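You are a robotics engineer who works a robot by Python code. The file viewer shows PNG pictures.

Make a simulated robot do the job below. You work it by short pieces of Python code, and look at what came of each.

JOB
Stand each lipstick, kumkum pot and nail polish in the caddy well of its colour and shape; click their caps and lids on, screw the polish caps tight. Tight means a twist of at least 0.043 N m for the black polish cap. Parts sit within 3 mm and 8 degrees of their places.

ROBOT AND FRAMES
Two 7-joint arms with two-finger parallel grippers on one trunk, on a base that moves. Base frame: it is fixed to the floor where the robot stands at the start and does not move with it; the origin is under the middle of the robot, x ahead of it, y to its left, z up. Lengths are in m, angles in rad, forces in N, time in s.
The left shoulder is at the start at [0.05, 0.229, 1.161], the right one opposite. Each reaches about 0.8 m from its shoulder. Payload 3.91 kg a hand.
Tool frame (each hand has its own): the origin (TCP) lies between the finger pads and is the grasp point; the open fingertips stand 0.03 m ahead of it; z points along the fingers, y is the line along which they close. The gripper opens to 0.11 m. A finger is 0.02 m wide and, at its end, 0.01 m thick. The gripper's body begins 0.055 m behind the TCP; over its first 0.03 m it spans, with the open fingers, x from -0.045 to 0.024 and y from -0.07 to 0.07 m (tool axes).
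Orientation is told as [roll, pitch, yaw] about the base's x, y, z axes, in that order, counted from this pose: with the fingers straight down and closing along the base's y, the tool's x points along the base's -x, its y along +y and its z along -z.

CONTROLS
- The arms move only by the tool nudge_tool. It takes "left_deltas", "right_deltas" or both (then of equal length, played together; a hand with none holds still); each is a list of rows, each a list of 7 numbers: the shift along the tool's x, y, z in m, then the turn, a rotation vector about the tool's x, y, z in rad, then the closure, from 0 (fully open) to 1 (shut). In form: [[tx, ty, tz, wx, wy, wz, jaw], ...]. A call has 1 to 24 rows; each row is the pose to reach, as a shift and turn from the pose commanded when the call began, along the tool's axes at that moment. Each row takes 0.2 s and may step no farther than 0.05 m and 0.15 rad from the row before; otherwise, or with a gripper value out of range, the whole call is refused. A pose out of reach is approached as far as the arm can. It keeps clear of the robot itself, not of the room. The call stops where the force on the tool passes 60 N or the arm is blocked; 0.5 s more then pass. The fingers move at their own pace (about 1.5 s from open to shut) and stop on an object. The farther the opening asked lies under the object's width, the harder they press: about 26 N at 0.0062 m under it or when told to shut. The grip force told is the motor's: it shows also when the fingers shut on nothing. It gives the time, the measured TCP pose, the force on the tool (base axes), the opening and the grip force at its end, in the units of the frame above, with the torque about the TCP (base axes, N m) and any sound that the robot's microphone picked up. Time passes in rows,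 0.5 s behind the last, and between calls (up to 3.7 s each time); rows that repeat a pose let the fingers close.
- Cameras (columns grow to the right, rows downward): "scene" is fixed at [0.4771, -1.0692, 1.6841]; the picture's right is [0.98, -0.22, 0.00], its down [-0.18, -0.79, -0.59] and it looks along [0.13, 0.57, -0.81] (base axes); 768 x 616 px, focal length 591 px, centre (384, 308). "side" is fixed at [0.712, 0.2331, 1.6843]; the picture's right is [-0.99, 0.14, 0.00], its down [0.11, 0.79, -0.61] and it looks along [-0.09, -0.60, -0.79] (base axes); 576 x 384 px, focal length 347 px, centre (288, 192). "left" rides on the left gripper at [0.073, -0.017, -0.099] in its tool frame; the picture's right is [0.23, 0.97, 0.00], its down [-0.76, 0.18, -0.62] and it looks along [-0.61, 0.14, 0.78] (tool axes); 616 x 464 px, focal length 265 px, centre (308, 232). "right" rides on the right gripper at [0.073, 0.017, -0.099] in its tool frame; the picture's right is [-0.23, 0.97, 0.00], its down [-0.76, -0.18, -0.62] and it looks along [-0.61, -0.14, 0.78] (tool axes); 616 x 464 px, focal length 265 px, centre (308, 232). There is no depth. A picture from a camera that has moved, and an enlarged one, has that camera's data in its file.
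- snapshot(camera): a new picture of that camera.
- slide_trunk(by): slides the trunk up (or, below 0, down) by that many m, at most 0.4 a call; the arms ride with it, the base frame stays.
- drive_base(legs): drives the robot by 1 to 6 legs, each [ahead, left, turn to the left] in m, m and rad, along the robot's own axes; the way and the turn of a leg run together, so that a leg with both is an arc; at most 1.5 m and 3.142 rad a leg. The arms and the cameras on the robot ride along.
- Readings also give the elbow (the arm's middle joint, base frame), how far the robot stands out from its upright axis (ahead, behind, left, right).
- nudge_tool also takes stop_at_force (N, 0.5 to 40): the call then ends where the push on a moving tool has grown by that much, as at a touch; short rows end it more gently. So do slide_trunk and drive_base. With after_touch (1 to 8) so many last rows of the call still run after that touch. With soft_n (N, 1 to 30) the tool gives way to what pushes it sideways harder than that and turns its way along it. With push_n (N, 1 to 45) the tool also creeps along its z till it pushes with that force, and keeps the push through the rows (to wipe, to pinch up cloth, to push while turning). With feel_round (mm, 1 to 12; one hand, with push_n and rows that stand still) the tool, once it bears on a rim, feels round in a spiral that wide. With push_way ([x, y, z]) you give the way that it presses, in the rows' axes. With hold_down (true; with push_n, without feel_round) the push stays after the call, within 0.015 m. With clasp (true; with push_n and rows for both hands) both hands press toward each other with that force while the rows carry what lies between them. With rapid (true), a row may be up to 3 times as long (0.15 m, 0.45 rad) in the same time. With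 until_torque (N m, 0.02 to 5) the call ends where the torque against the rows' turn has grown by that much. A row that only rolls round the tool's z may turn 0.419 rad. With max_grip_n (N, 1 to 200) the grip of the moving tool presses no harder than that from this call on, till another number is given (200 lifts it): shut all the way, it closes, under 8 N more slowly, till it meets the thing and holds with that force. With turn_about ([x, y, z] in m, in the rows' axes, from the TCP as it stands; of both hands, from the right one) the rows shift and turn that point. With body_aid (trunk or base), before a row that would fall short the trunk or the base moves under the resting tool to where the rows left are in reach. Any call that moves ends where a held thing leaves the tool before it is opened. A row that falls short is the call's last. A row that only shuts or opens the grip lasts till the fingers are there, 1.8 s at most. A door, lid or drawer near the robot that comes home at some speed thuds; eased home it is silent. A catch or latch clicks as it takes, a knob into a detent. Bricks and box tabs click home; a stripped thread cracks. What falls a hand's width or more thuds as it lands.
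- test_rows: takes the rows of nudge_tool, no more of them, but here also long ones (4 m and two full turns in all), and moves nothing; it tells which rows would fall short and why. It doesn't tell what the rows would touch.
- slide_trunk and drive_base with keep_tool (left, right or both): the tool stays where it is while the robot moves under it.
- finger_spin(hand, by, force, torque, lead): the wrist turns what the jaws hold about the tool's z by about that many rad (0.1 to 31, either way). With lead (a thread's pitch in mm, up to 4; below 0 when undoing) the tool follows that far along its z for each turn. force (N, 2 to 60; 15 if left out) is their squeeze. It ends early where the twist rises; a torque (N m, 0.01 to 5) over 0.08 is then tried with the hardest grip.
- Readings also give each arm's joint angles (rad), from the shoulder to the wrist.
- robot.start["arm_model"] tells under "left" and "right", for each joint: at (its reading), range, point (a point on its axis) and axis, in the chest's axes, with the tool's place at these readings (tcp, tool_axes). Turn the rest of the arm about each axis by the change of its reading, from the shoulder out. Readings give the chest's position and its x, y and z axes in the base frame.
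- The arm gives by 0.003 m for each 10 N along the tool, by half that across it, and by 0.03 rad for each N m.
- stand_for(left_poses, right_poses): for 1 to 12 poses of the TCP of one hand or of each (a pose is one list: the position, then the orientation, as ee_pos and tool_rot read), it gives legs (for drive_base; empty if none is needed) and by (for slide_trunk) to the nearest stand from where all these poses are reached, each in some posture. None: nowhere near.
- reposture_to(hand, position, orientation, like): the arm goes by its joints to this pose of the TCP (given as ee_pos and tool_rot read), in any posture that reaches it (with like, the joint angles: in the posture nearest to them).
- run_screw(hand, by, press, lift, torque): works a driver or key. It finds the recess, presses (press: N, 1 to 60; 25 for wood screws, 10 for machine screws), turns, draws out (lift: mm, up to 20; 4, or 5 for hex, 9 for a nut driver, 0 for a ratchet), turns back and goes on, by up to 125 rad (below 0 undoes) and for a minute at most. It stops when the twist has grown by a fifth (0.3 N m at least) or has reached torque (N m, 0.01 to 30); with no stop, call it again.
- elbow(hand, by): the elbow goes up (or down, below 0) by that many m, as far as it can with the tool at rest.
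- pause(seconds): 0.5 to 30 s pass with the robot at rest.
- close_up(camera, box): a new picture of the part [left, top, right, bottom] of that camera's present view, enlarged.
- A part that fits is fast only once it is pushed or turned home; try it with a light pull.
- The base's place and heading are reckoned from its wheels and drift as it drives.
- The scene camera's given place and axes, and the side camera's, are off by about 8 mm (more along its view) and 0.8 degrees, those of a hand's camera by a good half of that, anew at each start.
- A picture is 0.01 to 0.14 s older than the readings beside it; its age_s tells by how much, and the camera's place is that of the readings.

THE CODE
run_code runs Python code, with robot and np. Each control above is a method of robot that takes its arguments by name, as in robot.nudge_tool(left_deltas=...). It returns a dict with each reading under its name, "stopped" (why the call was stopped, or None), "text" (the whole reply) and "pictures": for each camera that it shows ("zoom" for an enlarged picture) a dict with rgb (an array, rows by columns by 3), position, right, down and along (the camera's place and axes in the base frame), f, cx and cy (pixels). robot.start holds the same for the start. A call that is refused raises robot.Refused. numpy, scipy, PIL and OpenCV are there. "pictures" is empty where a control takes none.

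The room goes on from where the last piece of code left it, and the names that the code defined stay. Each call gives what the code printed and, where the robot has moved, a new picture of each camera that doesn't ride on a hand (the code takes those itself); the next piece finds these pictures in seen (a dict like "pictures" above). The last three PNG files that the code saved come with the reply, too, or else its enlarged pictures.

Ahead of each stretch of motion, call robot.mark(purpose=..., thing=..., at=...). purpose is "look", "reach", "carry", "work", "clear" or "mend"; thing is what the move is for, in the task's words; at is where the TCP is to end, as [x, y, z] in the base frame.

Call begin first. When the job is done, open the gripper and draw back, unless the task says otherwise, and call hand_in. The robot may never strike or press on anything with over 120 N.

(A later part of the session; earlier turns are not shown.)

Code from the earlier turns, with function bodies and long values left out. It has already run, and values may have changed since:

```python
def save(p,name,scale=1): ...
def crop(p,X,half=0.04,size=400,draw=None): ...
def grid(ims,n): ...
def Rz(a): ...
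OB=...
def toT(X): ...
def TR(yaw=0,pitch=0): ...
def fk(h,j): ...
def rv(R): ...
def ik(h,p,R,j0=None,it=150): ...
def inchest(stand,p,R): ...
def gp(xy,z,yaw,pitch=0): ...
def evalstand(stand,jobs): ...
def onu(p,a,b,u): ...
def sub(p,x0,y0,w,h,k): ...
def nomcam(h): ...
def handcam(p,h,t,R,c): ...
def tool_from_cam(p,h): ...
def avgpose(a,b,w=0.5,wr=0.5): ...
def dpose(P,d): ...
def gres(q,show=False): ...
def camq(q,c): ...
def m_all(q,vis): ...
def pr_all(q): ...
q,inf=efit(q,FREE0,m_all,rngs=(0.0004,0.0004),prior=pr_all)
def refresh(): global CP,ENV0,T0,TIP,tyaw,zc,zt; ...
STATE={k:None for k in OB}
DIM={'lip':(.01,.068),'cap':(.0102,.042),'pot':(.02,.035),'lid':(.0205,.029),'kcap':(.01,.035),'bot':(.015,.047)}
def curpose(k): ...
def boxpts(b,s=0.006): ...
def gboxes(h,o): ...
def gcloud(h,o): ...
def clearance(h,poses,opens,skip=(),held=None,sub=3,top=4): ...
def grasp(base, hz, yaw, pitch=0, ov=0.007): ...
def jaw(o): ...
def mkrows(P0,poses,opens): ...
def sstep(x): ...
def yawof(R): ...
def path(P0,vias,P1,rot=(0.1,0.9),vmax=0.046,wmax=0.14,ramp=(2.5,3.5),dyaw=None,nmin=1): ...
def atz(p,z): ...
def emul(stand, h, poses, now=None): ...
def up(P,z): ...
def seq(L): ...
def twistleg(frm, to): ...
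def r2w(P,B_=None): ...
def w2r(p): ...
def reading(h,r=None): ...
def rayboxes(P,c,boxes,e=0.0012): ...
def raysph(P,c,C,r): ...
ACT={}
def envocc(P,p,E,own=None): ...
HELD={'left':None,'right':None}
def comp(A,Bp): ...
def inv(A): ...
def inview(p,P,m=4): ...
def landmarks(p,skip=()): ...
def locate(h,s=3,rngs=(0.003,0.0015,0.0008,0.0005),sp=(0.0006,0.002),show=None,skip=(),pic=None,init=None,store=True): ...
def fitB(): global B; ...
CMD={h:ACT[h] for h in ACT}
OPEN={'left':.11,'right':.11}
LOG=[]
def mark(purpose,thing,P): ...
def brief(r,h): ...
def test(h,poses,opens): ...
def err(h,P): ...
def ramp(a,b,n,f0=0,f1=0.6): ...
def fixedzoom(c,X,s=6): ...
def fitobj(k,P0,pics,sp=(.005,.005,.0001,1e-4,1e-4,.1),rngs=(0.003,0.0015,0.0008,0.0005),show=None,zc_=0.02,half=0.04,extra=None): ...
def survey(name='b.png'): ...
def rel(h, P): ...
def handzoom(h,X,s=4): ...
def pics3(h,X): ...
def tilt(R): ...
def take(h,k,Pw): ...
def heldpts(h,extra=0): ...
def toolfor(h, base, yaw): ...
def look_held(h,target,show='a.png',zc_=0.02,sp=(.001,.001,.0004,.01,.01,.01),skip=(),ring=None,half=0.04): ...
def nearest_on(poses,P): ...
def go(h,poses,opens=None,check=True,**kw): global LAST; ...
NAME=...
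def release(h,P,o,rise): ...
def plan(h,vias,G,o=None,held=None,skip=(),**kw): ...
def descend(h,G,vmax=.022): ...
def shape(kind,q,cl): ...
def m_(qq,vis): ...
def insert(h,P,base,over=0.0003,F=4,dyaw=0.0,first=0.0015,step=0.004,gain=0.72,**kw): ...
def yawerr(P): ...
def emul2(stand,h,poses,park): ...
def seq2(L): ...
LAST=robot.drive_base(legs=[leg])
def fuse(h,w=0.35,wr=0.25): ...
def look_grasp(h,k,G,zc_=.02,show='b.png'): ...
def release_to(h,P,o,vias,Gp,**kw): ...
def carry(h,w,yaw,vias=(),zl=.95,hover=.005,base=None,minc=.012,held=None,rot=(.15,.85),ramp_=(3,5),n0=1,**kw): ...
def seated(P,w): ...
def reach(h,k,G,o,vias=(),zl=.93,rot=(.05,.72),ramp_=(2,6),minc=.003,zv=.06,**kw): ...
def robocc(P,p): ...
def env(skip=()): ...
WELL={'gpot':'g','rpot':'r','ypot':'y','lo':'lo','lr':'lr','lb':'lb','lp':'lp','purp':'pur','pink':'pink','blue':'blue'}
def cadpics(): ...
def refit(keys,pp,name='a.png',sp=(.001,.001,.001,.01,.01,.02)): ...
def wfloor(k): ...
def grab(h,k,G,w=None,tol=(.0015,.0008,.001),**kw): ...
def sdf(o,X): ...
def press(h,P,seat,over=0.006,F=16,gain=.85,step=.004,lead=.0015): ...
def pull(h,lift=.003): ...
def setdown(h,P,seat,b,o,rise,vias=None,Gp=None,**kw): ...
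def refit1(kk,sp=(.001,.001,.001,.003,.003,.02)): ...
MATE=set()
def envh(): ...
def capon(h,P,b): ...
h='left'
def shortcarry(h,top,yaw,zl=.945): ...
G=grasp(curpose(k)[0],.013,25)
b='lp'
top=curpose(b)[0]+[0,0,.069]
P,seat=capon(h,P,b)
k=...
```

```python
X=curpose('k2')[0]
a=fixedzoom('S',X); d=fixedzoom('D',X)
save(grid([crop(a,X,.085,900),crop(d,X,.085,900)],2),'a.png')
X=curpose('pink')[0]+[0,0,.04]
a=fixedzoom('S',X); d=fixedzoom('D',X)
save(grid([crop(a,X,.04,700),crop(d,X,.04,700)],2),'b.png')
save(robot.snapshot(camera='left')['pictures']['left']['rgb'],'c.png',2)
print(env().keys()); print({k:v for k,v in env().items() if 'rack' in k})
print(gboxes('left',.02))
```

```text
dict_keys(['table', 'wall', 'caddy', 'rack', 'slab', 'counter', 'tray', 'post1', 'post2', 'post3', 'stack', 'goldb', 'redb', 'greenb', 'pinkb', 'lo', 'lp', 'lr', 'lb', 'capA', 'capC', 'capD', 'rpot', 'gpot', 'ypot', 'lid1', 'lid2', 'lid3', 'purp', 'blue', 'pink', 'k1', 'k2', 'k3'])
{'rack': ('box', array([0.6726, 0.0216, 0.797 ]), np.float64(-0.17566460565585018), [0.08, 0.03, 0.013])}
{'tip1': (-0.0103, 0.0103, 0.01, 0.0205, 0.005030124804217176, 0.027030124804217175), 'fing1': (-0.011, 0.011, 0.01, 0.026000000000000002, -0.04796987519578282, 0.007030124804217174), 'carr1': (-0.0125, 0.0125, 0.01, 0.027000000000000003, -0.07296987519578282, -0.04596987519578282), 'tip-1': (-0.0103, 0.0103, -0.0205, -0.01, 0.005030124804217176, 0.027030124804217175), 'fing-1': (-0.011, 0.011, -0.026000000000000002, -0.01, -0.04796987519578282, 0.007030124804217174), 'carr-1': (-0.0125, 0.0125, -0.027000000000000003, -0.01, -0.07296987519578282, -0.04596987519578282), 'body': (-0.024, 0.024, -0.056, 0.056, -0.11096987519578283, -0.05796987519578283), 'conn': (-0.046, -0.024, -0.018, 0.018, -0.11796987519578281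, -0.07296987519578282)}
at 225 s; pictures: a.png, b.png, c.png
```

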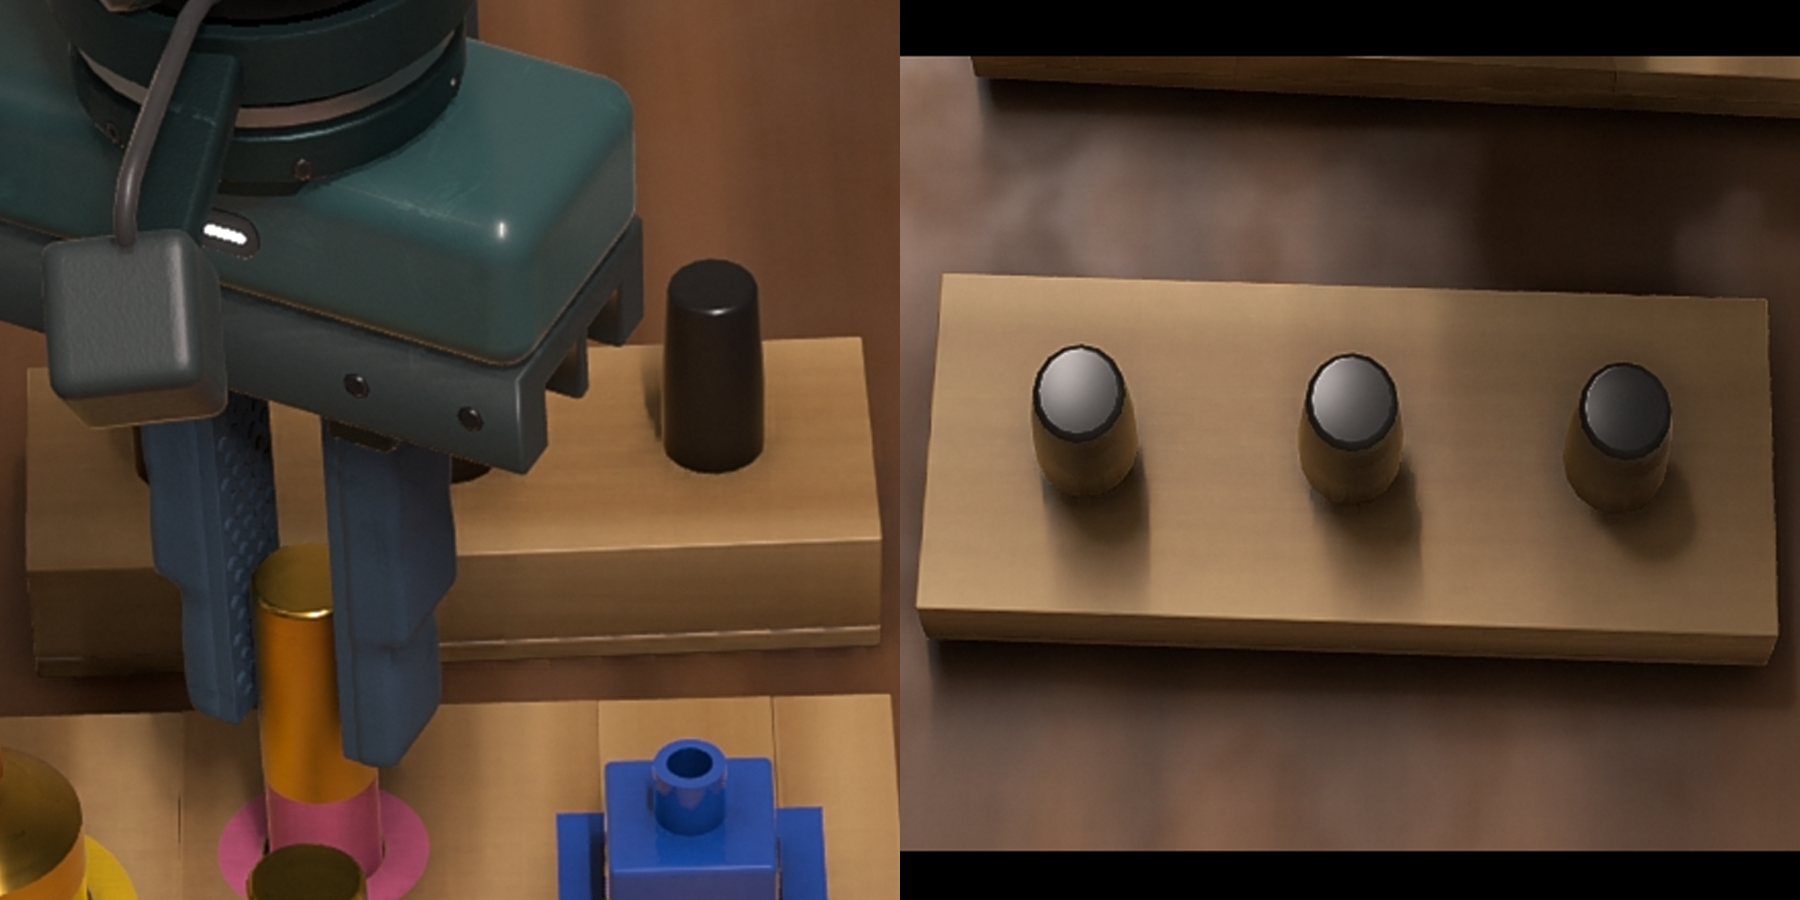

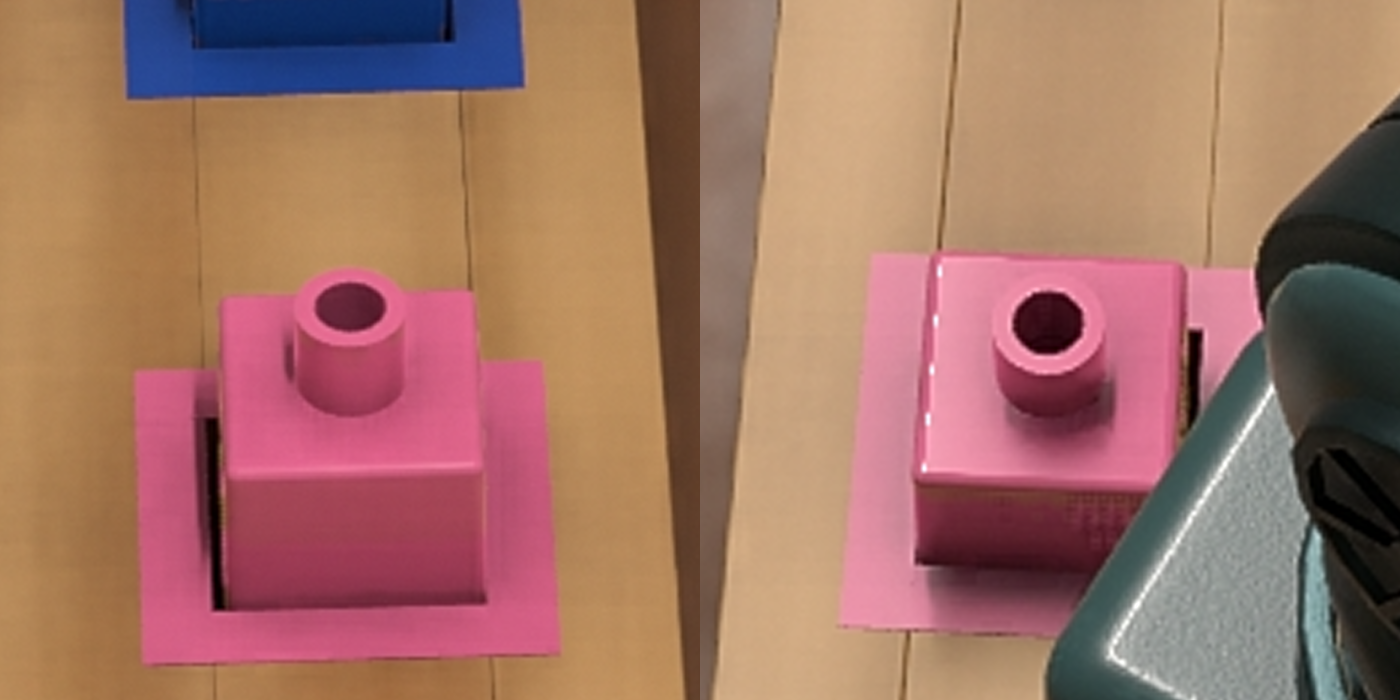

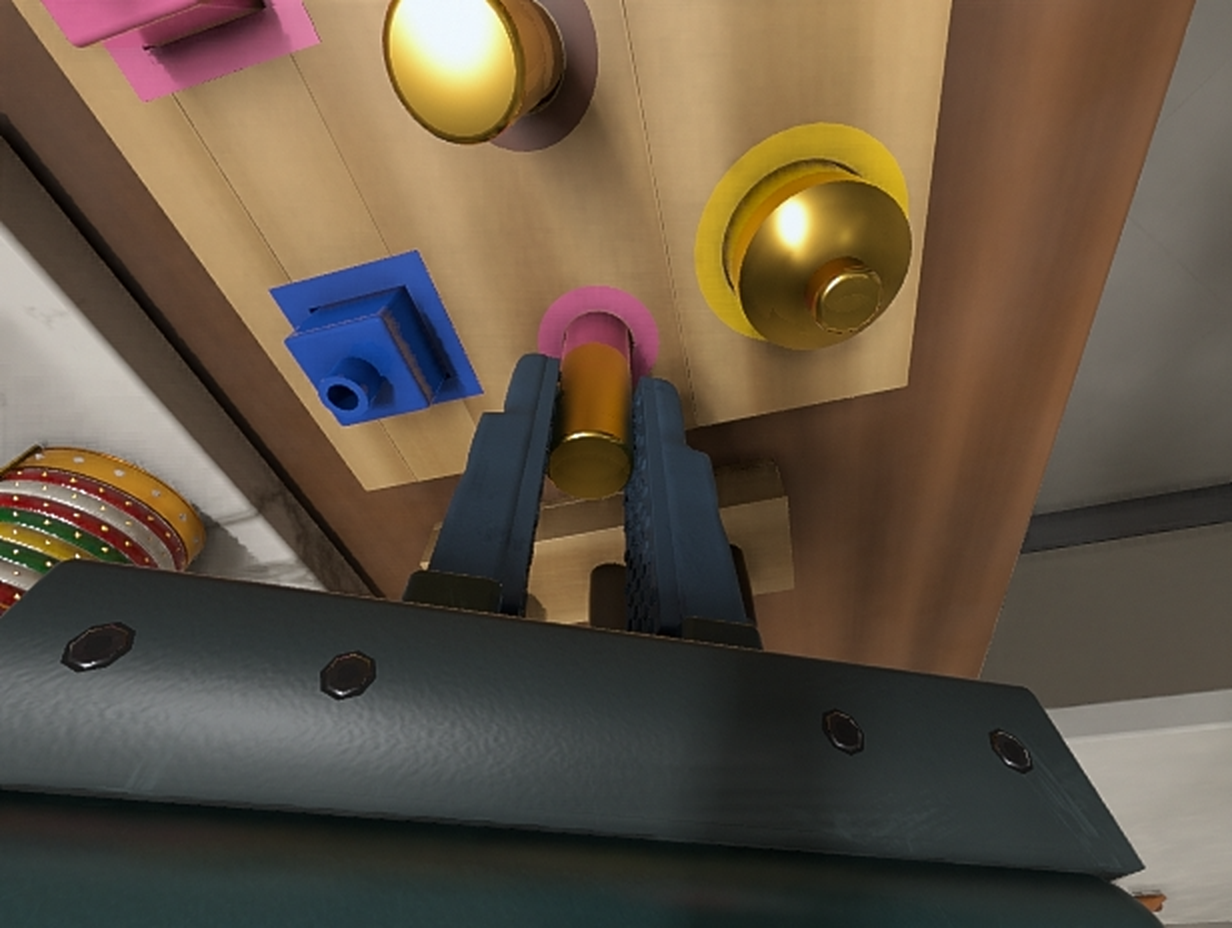

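```python
setdown(h,P,seat,b,.036,.045)
refit1('capB')
k='k3'; G=grasp(curpose(k)[0],.005,150)
ps,op,c=plan(h,[CMD[h][0]+[0,0,.012],atz(G[0],.925),atz(G[0],G[0][2]+.05)],G,.036,rot=(.03,.72),ramp=(2,5),vmax=.048)
assert c[0][0]>.003 and len(ps)<=24
mark('reach',NAME[k],G); go(h,ps,op)
STATE[k]=look_grasp(h,k,G)
import re
Tz=np.array([eval(re.search(r'left_torque: (\[.*?\])',L['text']).group(1)) for L in LOG if 'left_torque' in L['text']])
print(Tz[-40:,2], Tz[-40:,2].mean(), Tz[-40:,2].std())
```

```text
t 227.3 left F [-0.1, 0.4, 0.3] T [0.01, -0.02, -0.03] open 0.0363 grip 0.0 j [ 1.67  0.5  -1.89  1.67 -1.52  1.29 -1.36] chest z 1.1607 | ["left joints allow a turn about the tool's z of: [1.571, -4.363]"]
  reading-target mm [ 0.3 -1.7  1.2] mrad [-2.3  0.4  0.4]
n 145/145 med 0.34 px 0.125 mm
capB vis [77, 68] shift [ 0.27  1.07  0.44  0.08  0.37 -0.  ] sd [0.1  0.2  0.22 2.85 2.72 0.1 ]
16 [(0.0049, 'rack', 'tip1', 16.0), (0.008, 'k3', 'tip1', 16.0), (0.0168, 'capB', 'tip1', 0.0), (0.0222, 'k2', 'fing1', 16.0), (0.0228, 'lp', 'tip1', 0.0)]
t 230.8 left F [0.9, 0.0, 0.6] T [0.0, -0.01, 0.02] open 0.0363 grip 0.1 j [ 1.51  0.37 -1.95  1.01 -1.4   1.2  -0.36] chest z 1.1622 | ["left joints allow a turn about the tool's z of: [2.618, -3.316]"]
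  reading-target mm [-1.1 -0.2 -0.1] mrad [-1.4  1.7 -4.4]
n 389/395 med 0.63 px 0.112 mm
left vision-reading mm [-0.41  0.16  0.78] mrad [ 0.2 -0.7 -0.6] sd [0.08 0.06 0.1  0.88 0.78 0.6 ]
left actual-target mm [-0.94 -0.62  0.8 ] mrad [-1.4  0.  -5.7]
n 106/113 med 0.65 px 0.121 mm
k3 vis [77, 36, 0] shift [-0.05 -0.06 -0.01  0.03  0.01  0.  ] sd [0.1  0.08 0.09 0.98 0.99 0.1 ]
[ 0.01  0.01  0.01  0.03  0.01  0.02 -0.02 -0.03  0.02  0.01  0.01 -0.07 -0.01  0.    0.    0.    0.    0.01  0.02 -0.01 -0.01 -0.01  0.   -0.03
  0.01  0.02 -0.04 -0.01  0.   -0.01  0.   -0.03 -0.01  0.   -0.01 -0.01 -0.02 -0.03 -0.03  0.02] -0.0045 0.019742087022399633
at 231 s; pictures: scene, side, b.png
```

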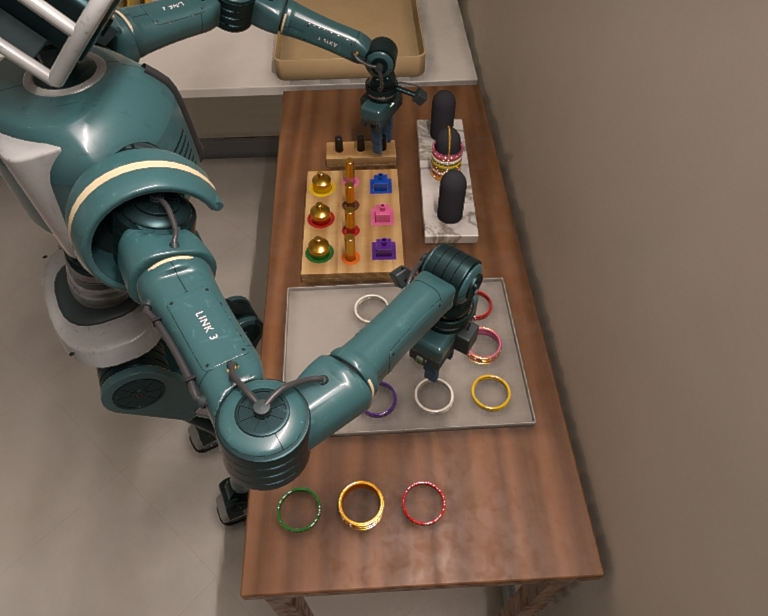

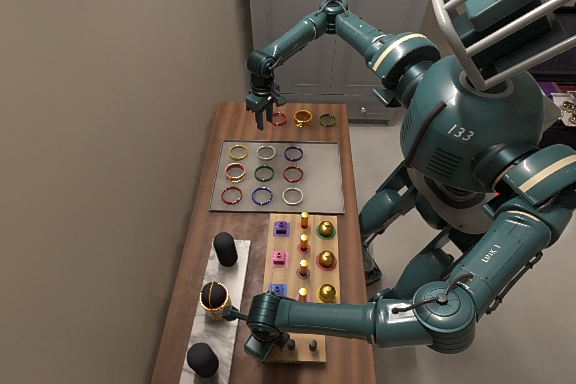

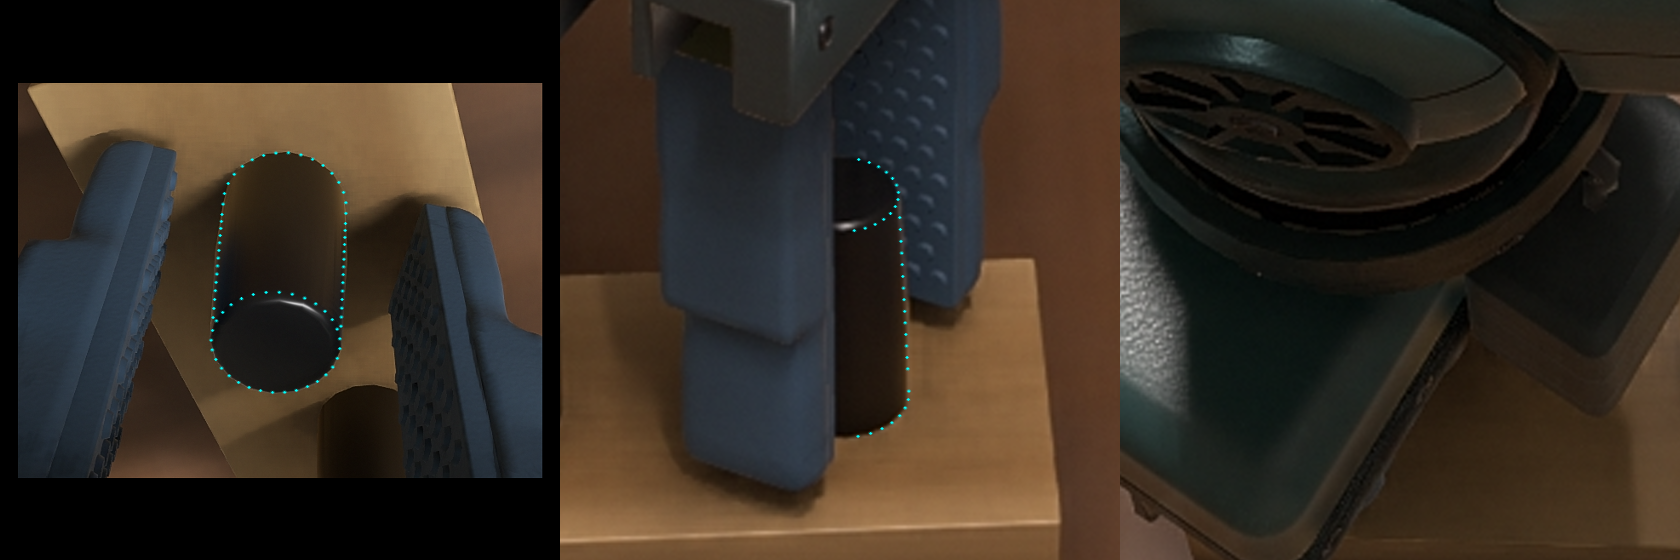

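```python
G=grasp(curpose(k)[0],.005,150)
grab(h,k,G,w=.0205,tol=(.0005,.0008,.0015),max_grip_n=6)
U=up(CMD[h],.042); mark('carry',NAME[k],U)
go(h,path(CMD[h],[],U,ramp=(3,1.5),vmax=.02))
Pk=look_held(h,curpose('purp')[0],zc_=.008,half=.045)
```

```text
t 232.5 left F [0.0, -0.3, -0.4] T [0.01, -0.02, -0.02] open 0.0189 grip 7.4 j [ 1.51  0.36 -1.95  1.   -1.4   1.2  -0.36] chest z 1.1622 | ["left joints allow a turn about the tool's z of: [2.618, -3.316]"]
  reading-target mm [ 0.7  0.5 -0.4] mrad [-0.   1.8 -0.4]
t 233.9 left F [0.0, 0.1, 0.0] T [0.03, 0.02, 0.02] open 0.0189 grip 7.4 j [ 1.58  0.39 -1.92  1.06 -1.38  1.27 -0.34] chest z 1.1622 | ["left joints allow a turn about the tool's z of: [2.618, -3.316]"]
  reading-target mm [ 0.3  0.6 -1.1] mrad [-0.   1.8 -0.4]
n 419/428 med 0.41 px 0.093 mm
left vision-reading mm [-1.63 -0.78  0.46] mrad [-1.2 -0.5 -0.3] sd [0.12 0.11 0.2  1.02 0.86 0.62]
n 77/89 med 0.52 px 0.103 mm
k3 vis [61, 28, 0] shift [-0.23  0.06  0.1   0.96  0.52 -0.  ] sd [0.14 0.12 0.22 5.84 6.34 0.1 ]
in hand [-0.0002  0.0001  0.0321] base-target mm [ 68.3  311.73  55.3 ] tilt [0.9 2.1]
left actual-target mm [-0.43 -0.77  0.05] mrad [-1.5  1.6 -0.7]
at 234 s; pictures: scene, side, a.png
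```

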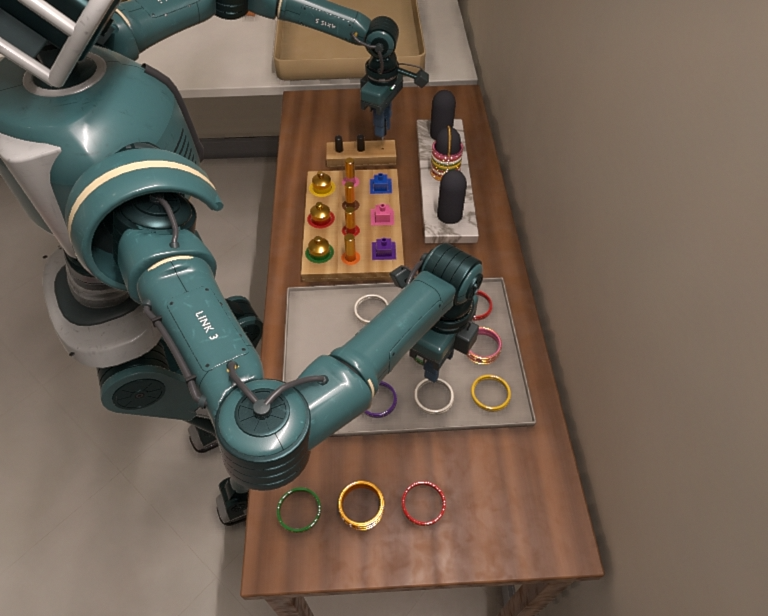

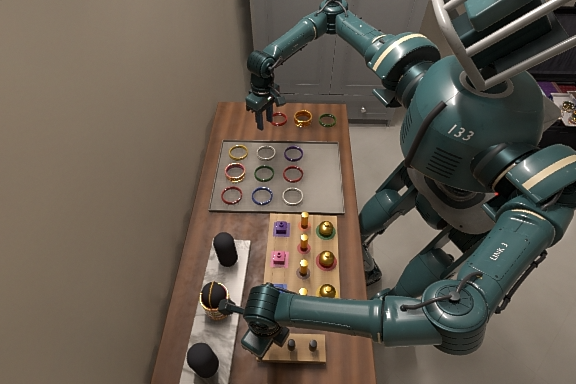

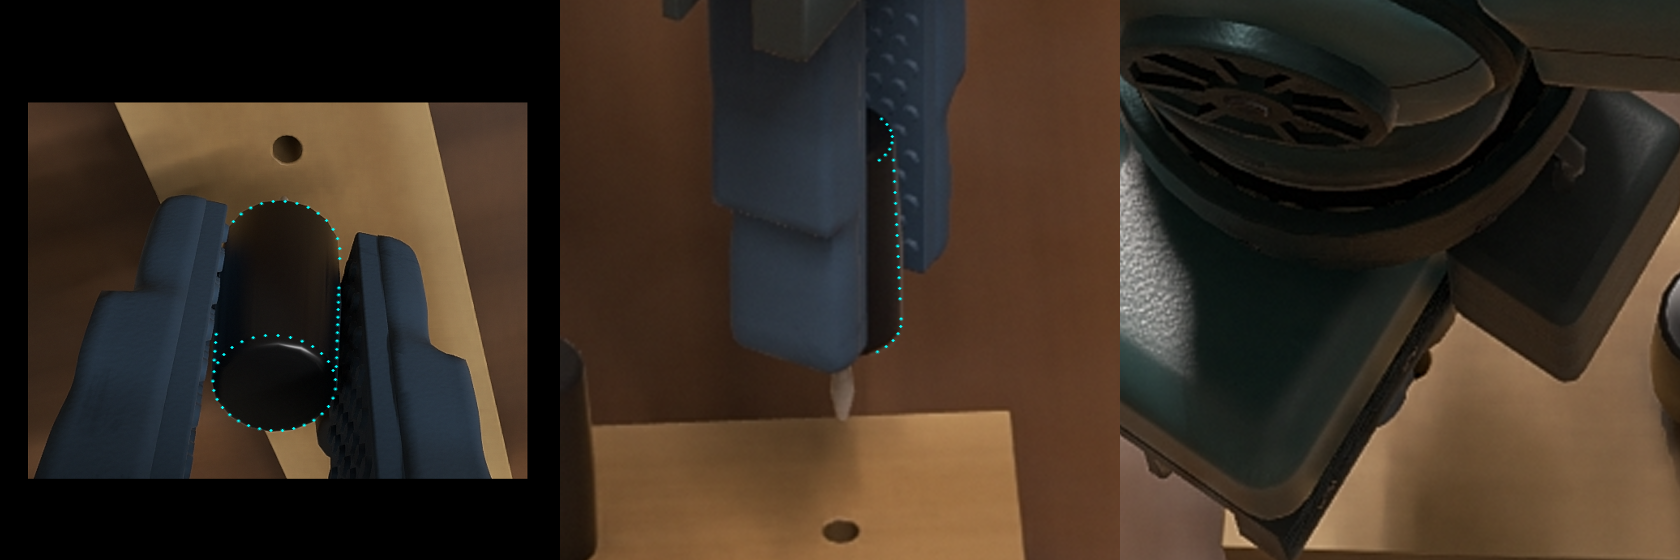

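```python
a=fixedzoom('S',Pk[0]); save(crop(a,Pk[0],.035,800,[np.array([Pk[0]-[0,0,z] for z in(0,.005,.01,.015,.02,.025)])]),'a.png')
NECK=.0466; BR=.021
def neck(b): return curpose(b)[0]+curpose(b)[1]@[0,0,NECK]
for b in['purp','pink','blue']:
    for y in(285,295,305,315):
        Hv=toolfor(h,neck(b),y); ps=path(CMD[h],[atz(CMD[h][0],.94),atz(Hv[0],.94)],Hv,dyaw=np.radians(y-150),wmax=.3,vmax=.08,ramp=(1,1))
        print(b,y,test(h,ps,0)[:200])
    Hv=toolfor(h,neck(b),285); ps=path(CMD[h],[atz(CMD[h][0],.94),atz(Hv[0],.94)],Hv,dyaw=np.radians(135),wmax=.4,vmax=.1,ramp=(1,1))
    st=[(Hv[0]-[0,0,.011],Rz(-np.radians(d))@Hv[1]) for d in(60,120,180,240,280,290,300,310,320,330,340)]
    print(len(ps),test(h,ps+st,0)[:600])
    print(clearance(h,[(Hv[0]-[0,0,.011],Rz(-np.radians(d))@Hv[1]) for d in range(0,350,15)],.03,top=6))
```

```text
purp 285 every row is in reach
purp 295 every row is in reach
purp 305 every row is in reach
purp 315 every row is in reach
8 left hand would fall short: row 19 (row 19: joint 7 at its end (1 is at the shoulder); short by 0.0 m and 0.175 rad; another posture of the arm reaches the last pose; with body_aid the robot looks for a place from which the rows are in reach)
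[(-0.0044, 'purp', 'tip-1', 16.0), (0.0245, 'capC', 'fing-1', 23.0), (0.025, 'lo', 'fing-1', 23.0), (0.0256, 'caddy', 'tip-1', 0.0), (0.0442, 'capD', 'fing-1', 2.7), (0.0449, 'lr', 'fing1', 17.0)]
pink 285 every row is in reach
pink 295 every row is in reach
pink 305 every row is in reach
pink 315 every row is in reach
8 left hand would fall short: row 18, 19 (row 18: joint 7 at its end (1 is at the shoulder); short by 0.0 m and 0.157 rad; another posture of the arm reaches the last pose; with body_aid the robot looks for a place from which the rows are in reach)
[(-0.0044, 'pink', 'tip-1', 16.0), (0.0256, 'caddy', 'tip-1', 23.0), (0.0325, 'capA', 'fing1', 16.3), (0.0329, 'lb', 'fing-1', 1.7), (0.033, 'capD', 'fing-1', 21.7), (0.0334, 'lr', 'fing-1', 0.3)]
blue 285 every row is in reach
blue 295 every row is in reach
blue 305 every row is in reach
blue 315 every row is in reach
8 left hand would fall short: row 17, 18, 19 (row 17: joint 7 at its end (1 is at the shoulder); short by 0.0 m and 0.175 rad; another posture of the arm reaches the last pose; with body_aid the robot looks for a place from which the rows are in reach)
[(-0.0045, 'blue', 'tip-1', 16.0), (0.0242, 'capB', 'fing1', 15.3), (0.0242, 'lp', 'fing1', 15.3), (0.0256, 'caddy', 'tip-1', 0.0), (0.0445, 'capA', 'fing1', 9.0), (0.0451, 'lb', 'fing-1', 21.0)]
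at 234 s; pictures: scene, side, a.png
```

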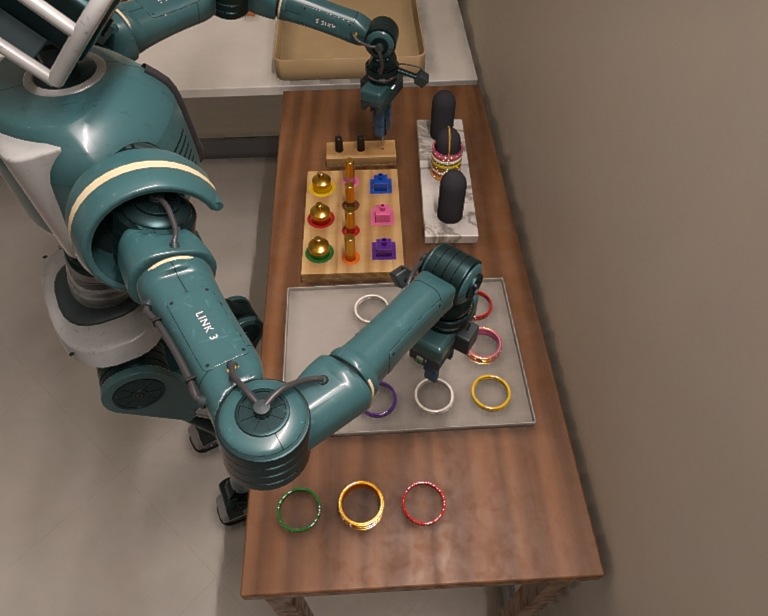

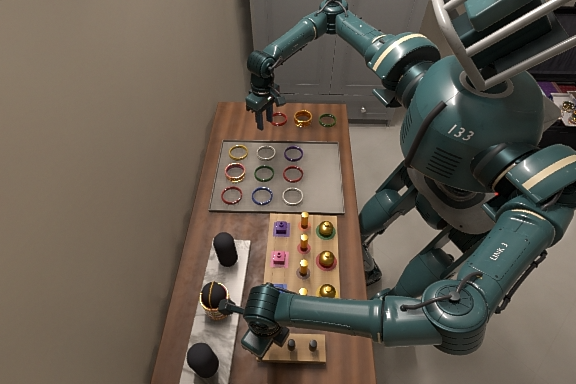

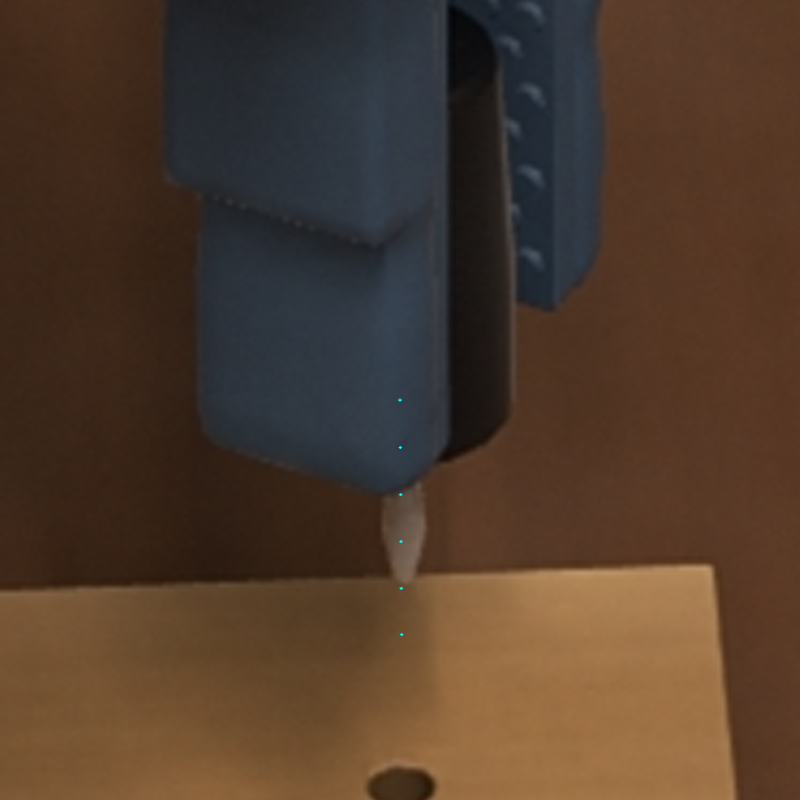

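```python
BR=.0197
def kcarry(h,b,yaw,vias):
    k=HELD[h][0]; Hv=toolfor(h,neck(b)+[0,0,BR+.003],yaw); Hv=(Hv[0],Hv[1])
    y0=np.degrees(yawof(CMD[h][1])-yawof(TR(0,0)))%360
    ps,op,c=plan(h,list(vias)+[atz(Hv[0],Hv[0][2]+.045),atz(Hv[0],Hv[0][2]+.015)],Hv,held=heldpts(h,extra=BR if toT(CMD[h][0])[2]>.89 else 0),skip=('table',),rot=(.02,.93) if toT(CMD[h][0])[2]>.89 else (.1,.93),ramp=(2,4),vmax=.048,wmax=.147,dyaw=np.radians(yaw-y0))
    return ps,c,Hv
b='purp'; MATE.add(b) if isinstance(MATE,set) else print('MATE',MATE)
ps,c,Hv=kcarry(h,b,287,[atz(CMD[h][0],.935)])
assert c[0][0]>.001 and c[1][0]>.015 and len(ps)<=24
mark('carry',NAME[k],up(Hv,-BR-.01)); go(h,ps,0)
P=look_held(h,neck(b),zc_=0.0,half=.045)
pp=pics3(h,neck(b)); STATE[b]=fitobj(b,curpose(b),pp,sp=(.001,.001,.0002,.002,.002,.02),rngs=(.0008,.0005,.0004),show='b.png',zc_=.04)
print((P[0]-neck(b))*1000)
```

```text
21 [(0.0223, 'purp', 'held', 21.0), (0.0262, 'k2', 'tip1', 0.0), (0.0372, 'capC', 'tip-1', 21.0), (0.0382, 'lo', 'tip-1', 21.0), (0.0412, 'rack', 'held', 0.0)]
t 238.6 left F [0.5, 0.1, -0.7] T [-0.02, 0.0, -0.02] open 0.0189 grip 7.4 j [ 1.74 -0.17 -2.04  1.27 -1.24  1.16  2.74] chest z 1.1617 | ["left joints allow a turn about the tool's z of: [5.76, -0.349]"]
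  reading-target mm [-0.1 -0.2  1.7] mrad [ 0.3 -0.1 -3.4]
n 426/444 med 0.42 px 0.077 mm
left vision-reading mm [-1.28  1.36  0.21] mrad [-1.9 -1.5 -0. ] sd [0.08 0.09 0.1  1.23 1.   0.45]
n 130/145 med 0.49 px 0.118 mm
k3 vis [61, 41, 43] shift [-0.08  0.07  0.09 -0.06  2.03 -0.  ] sd [0.14 0.14 0.14 5.92 5.24 0.1 ]
in hand [-0.0001  0.      0.032 ] base-target mm [-1.05  0.86 24.15] tilt [-2.4  1.1]
left actual-target mm [-0.99  0.87  1.35] mrad [-2.3 -0.9 -3.8]
n 281/294 med 0.44 px 0.156 mm
purp vis [82, 111, 101] shift [-0.03  0.14 -0.04 -0.1   0.18  6.84] sd [0.05 0.08 0.11 1.96 1.88 6.22]
[-1.0226  0.7145 24.1909]
at 239 s; pictures: scene, side, a.png, b.png
```

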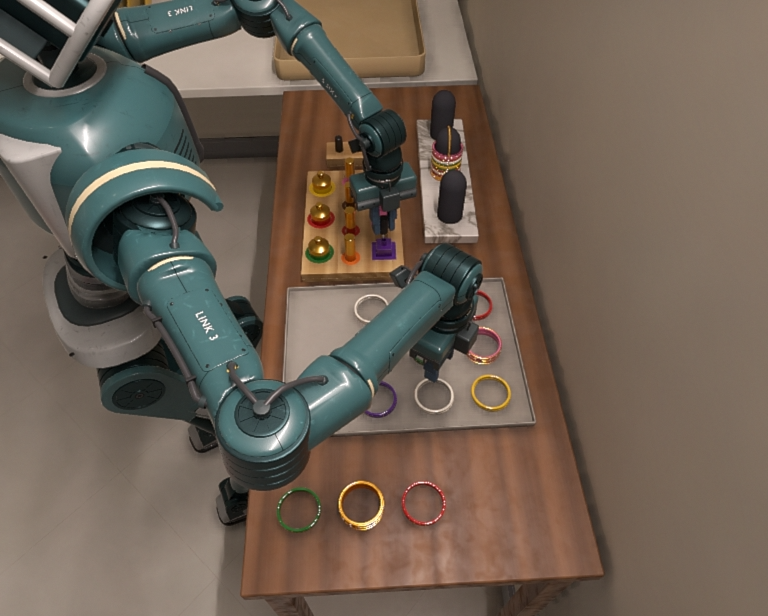

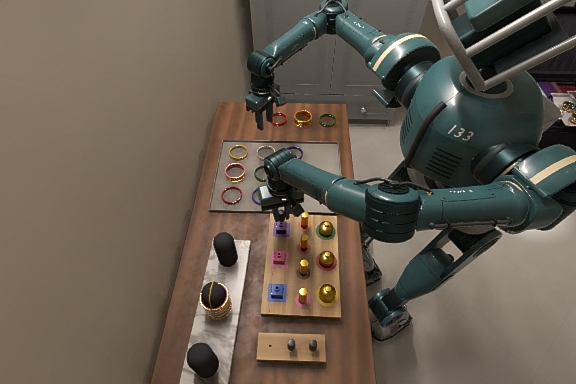

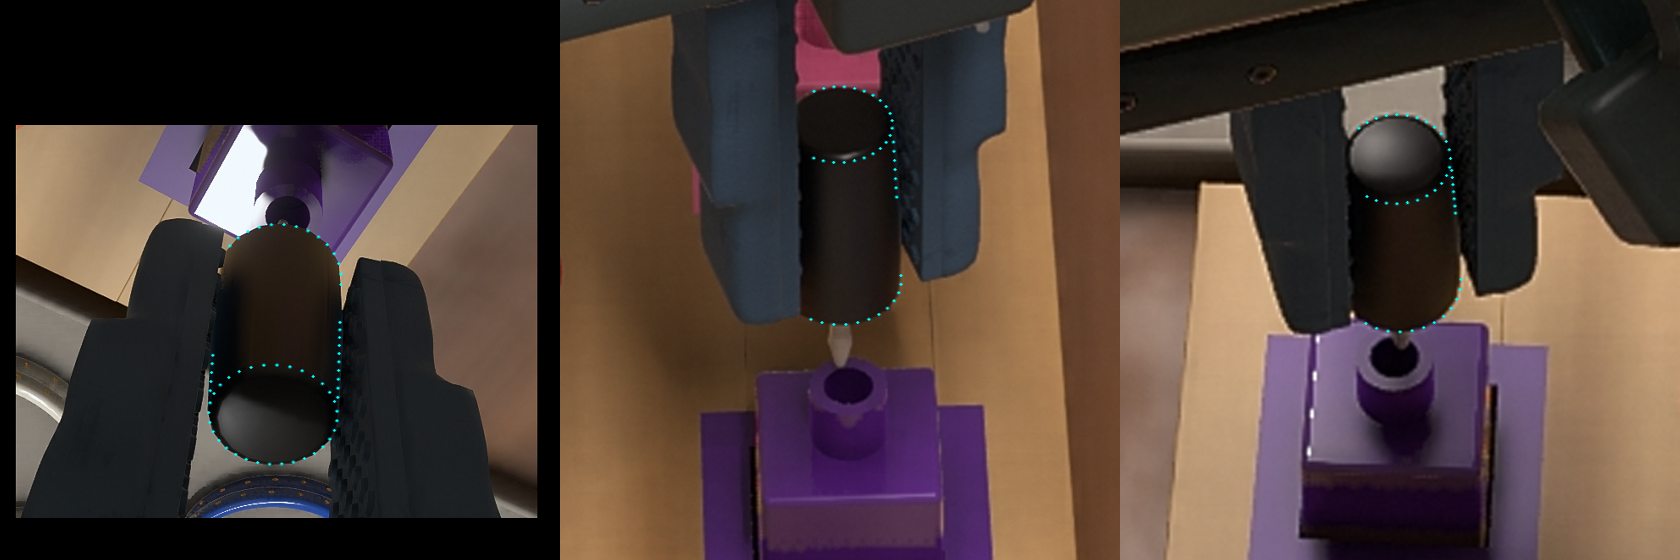

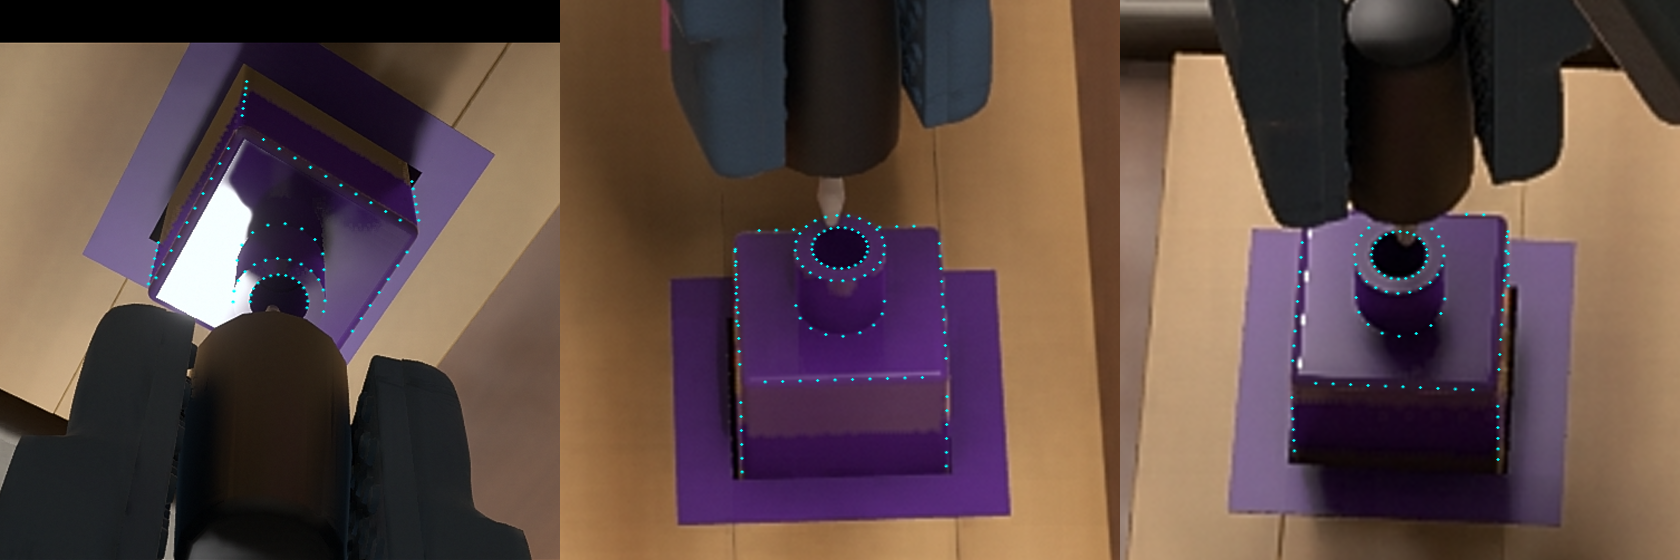

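```python
def kset(h,P,b,slow=-.002,end=-.0112,F=2.5,gain=.85):
    d=neck(b)-P[0]; dz=d[2]; m=np.linalg.norm(d[:2]); g=1-(1-gain)*min(m,.001)/max(m,1e-9)
    n=int(np.ceil((-dz-slow-.0045-.002)/.0046)); zs=np.r_[-.0015,np.linspace(-.0045,dz+slow+.002,n+1),np.arange(dz+slow,dz+end-1e-6,-.001)]
    mark('carry',NAME[HELD[h][0]],(CMD[h][0]+d+[0,0,-.008],CMD[h][1]))
    return go(h,[(CMD[h][0]+[g*d[0],g*d[1],z],CMD[h][1]) for z in zs],0,stop_at_force=F)
kset(h,P,b)
P=look_held(h,neck(b),zc_=0.005,half=.04,sp=(.001,.001,.001,.01,.01,.01))
print('well offset',(curpose(b)[0]-wfloor(WELL[b]))*1000)
```

```text
t 241.9 left F [0.7, 1.0, 0.6] T [-0.03, -0.01, -0.02] open 0.0189 grip 7.4 j [ 1.68 -0.19 -2.08  1.23 -1.27  1.12  2.74] chest z 1.1617 | ["left joints allow a turn about the tool's z of: [5.76, -0.349]", "stopped in row 14 (left hand): the force on the tool changed by as much as was asked; the commanded pose now lies on the row's line, as far along as the tool got"]
  reading-target mm [-0.7 -0.7  6.7] mrad [ 0.3 -0.1 -5.4]
n 318/321 med 0.51 px 0.079 mm
left vision-reading mm [-0.69  1.32  0.53] mrad [-1.5 -1.5  0.1] sd [0.07 0.07 0.11 1.33 1.12 0.54]
n 130/146 med 0.49 px 0.099 mm
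k3 vis [62, 42, 42] shift [-0.02  0.07  0.02 -0.54 -0.28  0.  ] sd [0.11 0.13 0.16 6.09 5.12 0.1 ]
in hand [-0.0001  0.      0.0319] base-target mm [ 0.09 -0.03 -5.5 ] tilt [-2.   0.5]
left actual-target mm [-0.77  0.65  0.19] mrad [-1.4 -1.3 -5. ]
well offset [ 0.2362 -0.5832  0.0268]
at 242 s; pictures: scene, side, a.png
```

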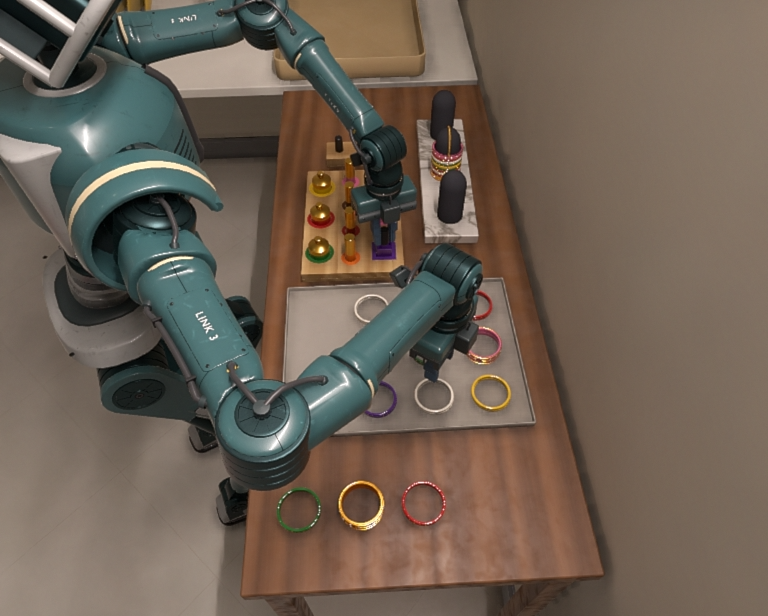

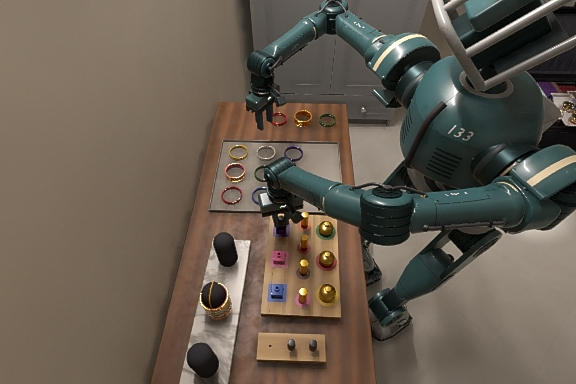

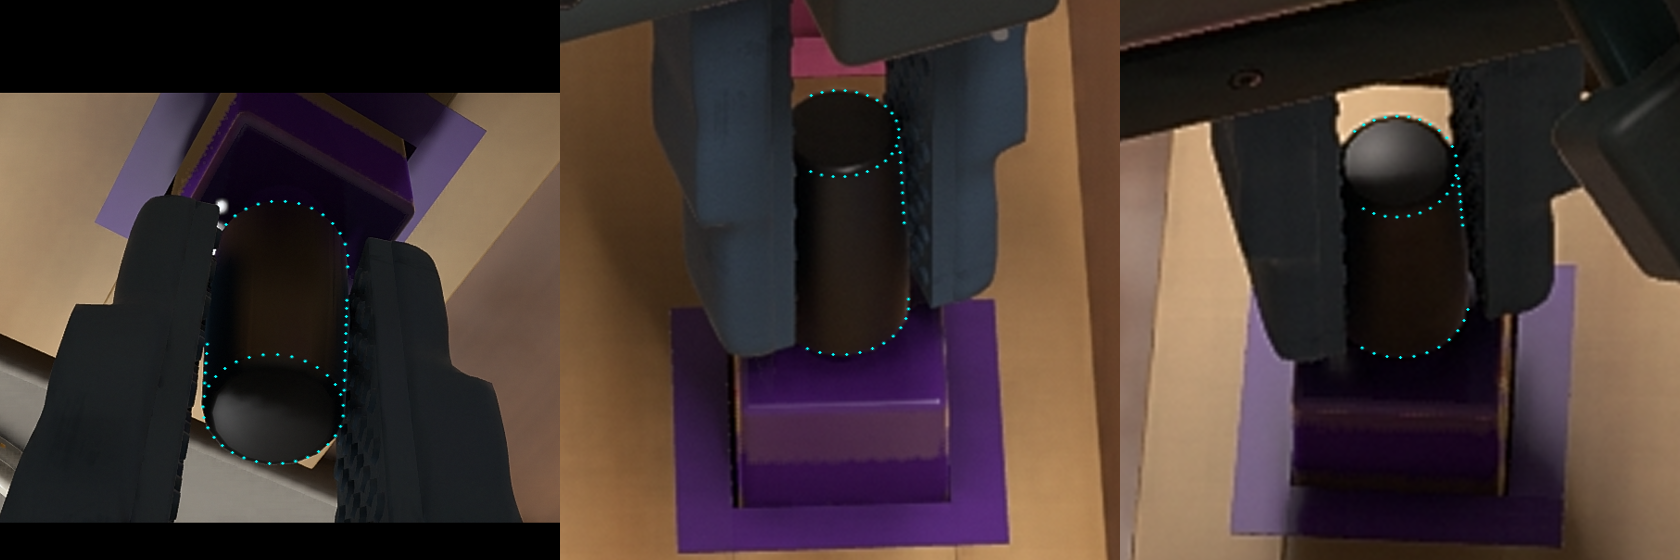

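```python
def roll(h,angs,o=0.0,**kw):
    global LAST
    j0=LAST[h+'_joint angles'][6]; rd0=r2w(reading(h))
    rows=[[0,0,0,0,0,round(float(a),5),float(jaw(oo))] for a,oo in zip(angs,np.broadcast_to(o,len(angs)))]
    t=robot.test_rows(**{h+'_deltas':rows})['text']
    if 'every row is in reach' not in t: raise RuntimeError(t)
    r=robot.nudge_tool(**{h+'_deltas':rows},**kw); LAST=r; OPEN[h]=float(np.ravel(o)[-1]); ACT[h]=r2w(reading(h))
    dj=j0-r[h+'_joint angles'][6]; a=yawof(rd0[1])-yawof(ACT[h][1]); a+=2*np.pi*round((dj-a)/(2*np.pi))
    ac=a if r['stopped'] else angs[-1]; dz=ACT[h][0][2]-rd0[0][2]
    CMD[h]=(CMD[h][0]+[0,0,dz if 'push_n' in kw else 0],CMD[h][1]@Rz(ac))
    LOG.append(dict(h=h,target=CMD[h],rd=reading(h),text=r['text'])); brief(r,h)
    print('  turned rad',round(a,3),'dz mm',round(dz*1000,2),'dxy',((ACT[h][0]-rd0[0])[:2]*1000).round(1)); return a
st=np.r_[.1,.2,[.25]*20,.2,.1]; angs=np.cumsum(st); print(angs[-1])
mark('work',NAME[k],up(CMD[h],-.003))
TURN={k:roll(h,angs,push_n=3,until_torque=.06)}
P=look_held(h,neck(b),zc_=0.005,half=.04,sp=(.001,.001,.001,.01,.01,.01))
pp=pics3(h,neck(b)); STATE[b]=fitobj(b,curpose(b),pp,sp=(.001,.001,.0005,.01,.01,.06),rngs=(.0015,.0008,.0005,.0004),show='b.png',zc_=.035)
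```

```text
5.6
t 247.1 left F [-0.2, 0.3, 2.3] T [0.04, 0.05, -0.02] open 0.0189 grip 7.5 j [ 1.52 -0.13 -1.86  1.23 -1.53  1.28 -2.83] chest z 1.1618 | ["left joints allow a turn about the tool's z of: [0.175, -5.76]"]
  turned rad 5.599 dz mm -2.7 dxy [0.6 3.1]
n 321/346 med 0.47 px 0.075 mm
left vision-reading mm [-1.89  0.23 -0.04] mrad [-0.6  0.3  1.9] sd [0.05 0.07 0.11 1.2  1.14 0.53]
n 107/121 med 0.45 px 0.098 mm
k3 vis [62, 30, 29] shift [-0.23  0.16  0.64 -0.02 -2.29  0.  ] sd [0.14 0.13 0.23 5.76 6.06 0.1 ]
in hand [ 0.0002 -0.      0.0313] base-target mm [-0.07  0.43 -7.27] tilt [-5.2 -6.9]
left actual-target mm [-0.83  0.99  0.48] mrad [-3.3 -4.  -2.1]
n 89/89 med 0.66 px 0.207 mm
purp vis [26, 32, 31] shift [  0.51   0.55   0.81  -0.09   7.35 -37.49] sd [ 0.13  0.14  0.27  8.67  8.12 10.17]
at 247 s; pictures: scene, side, a.png, b.png
```

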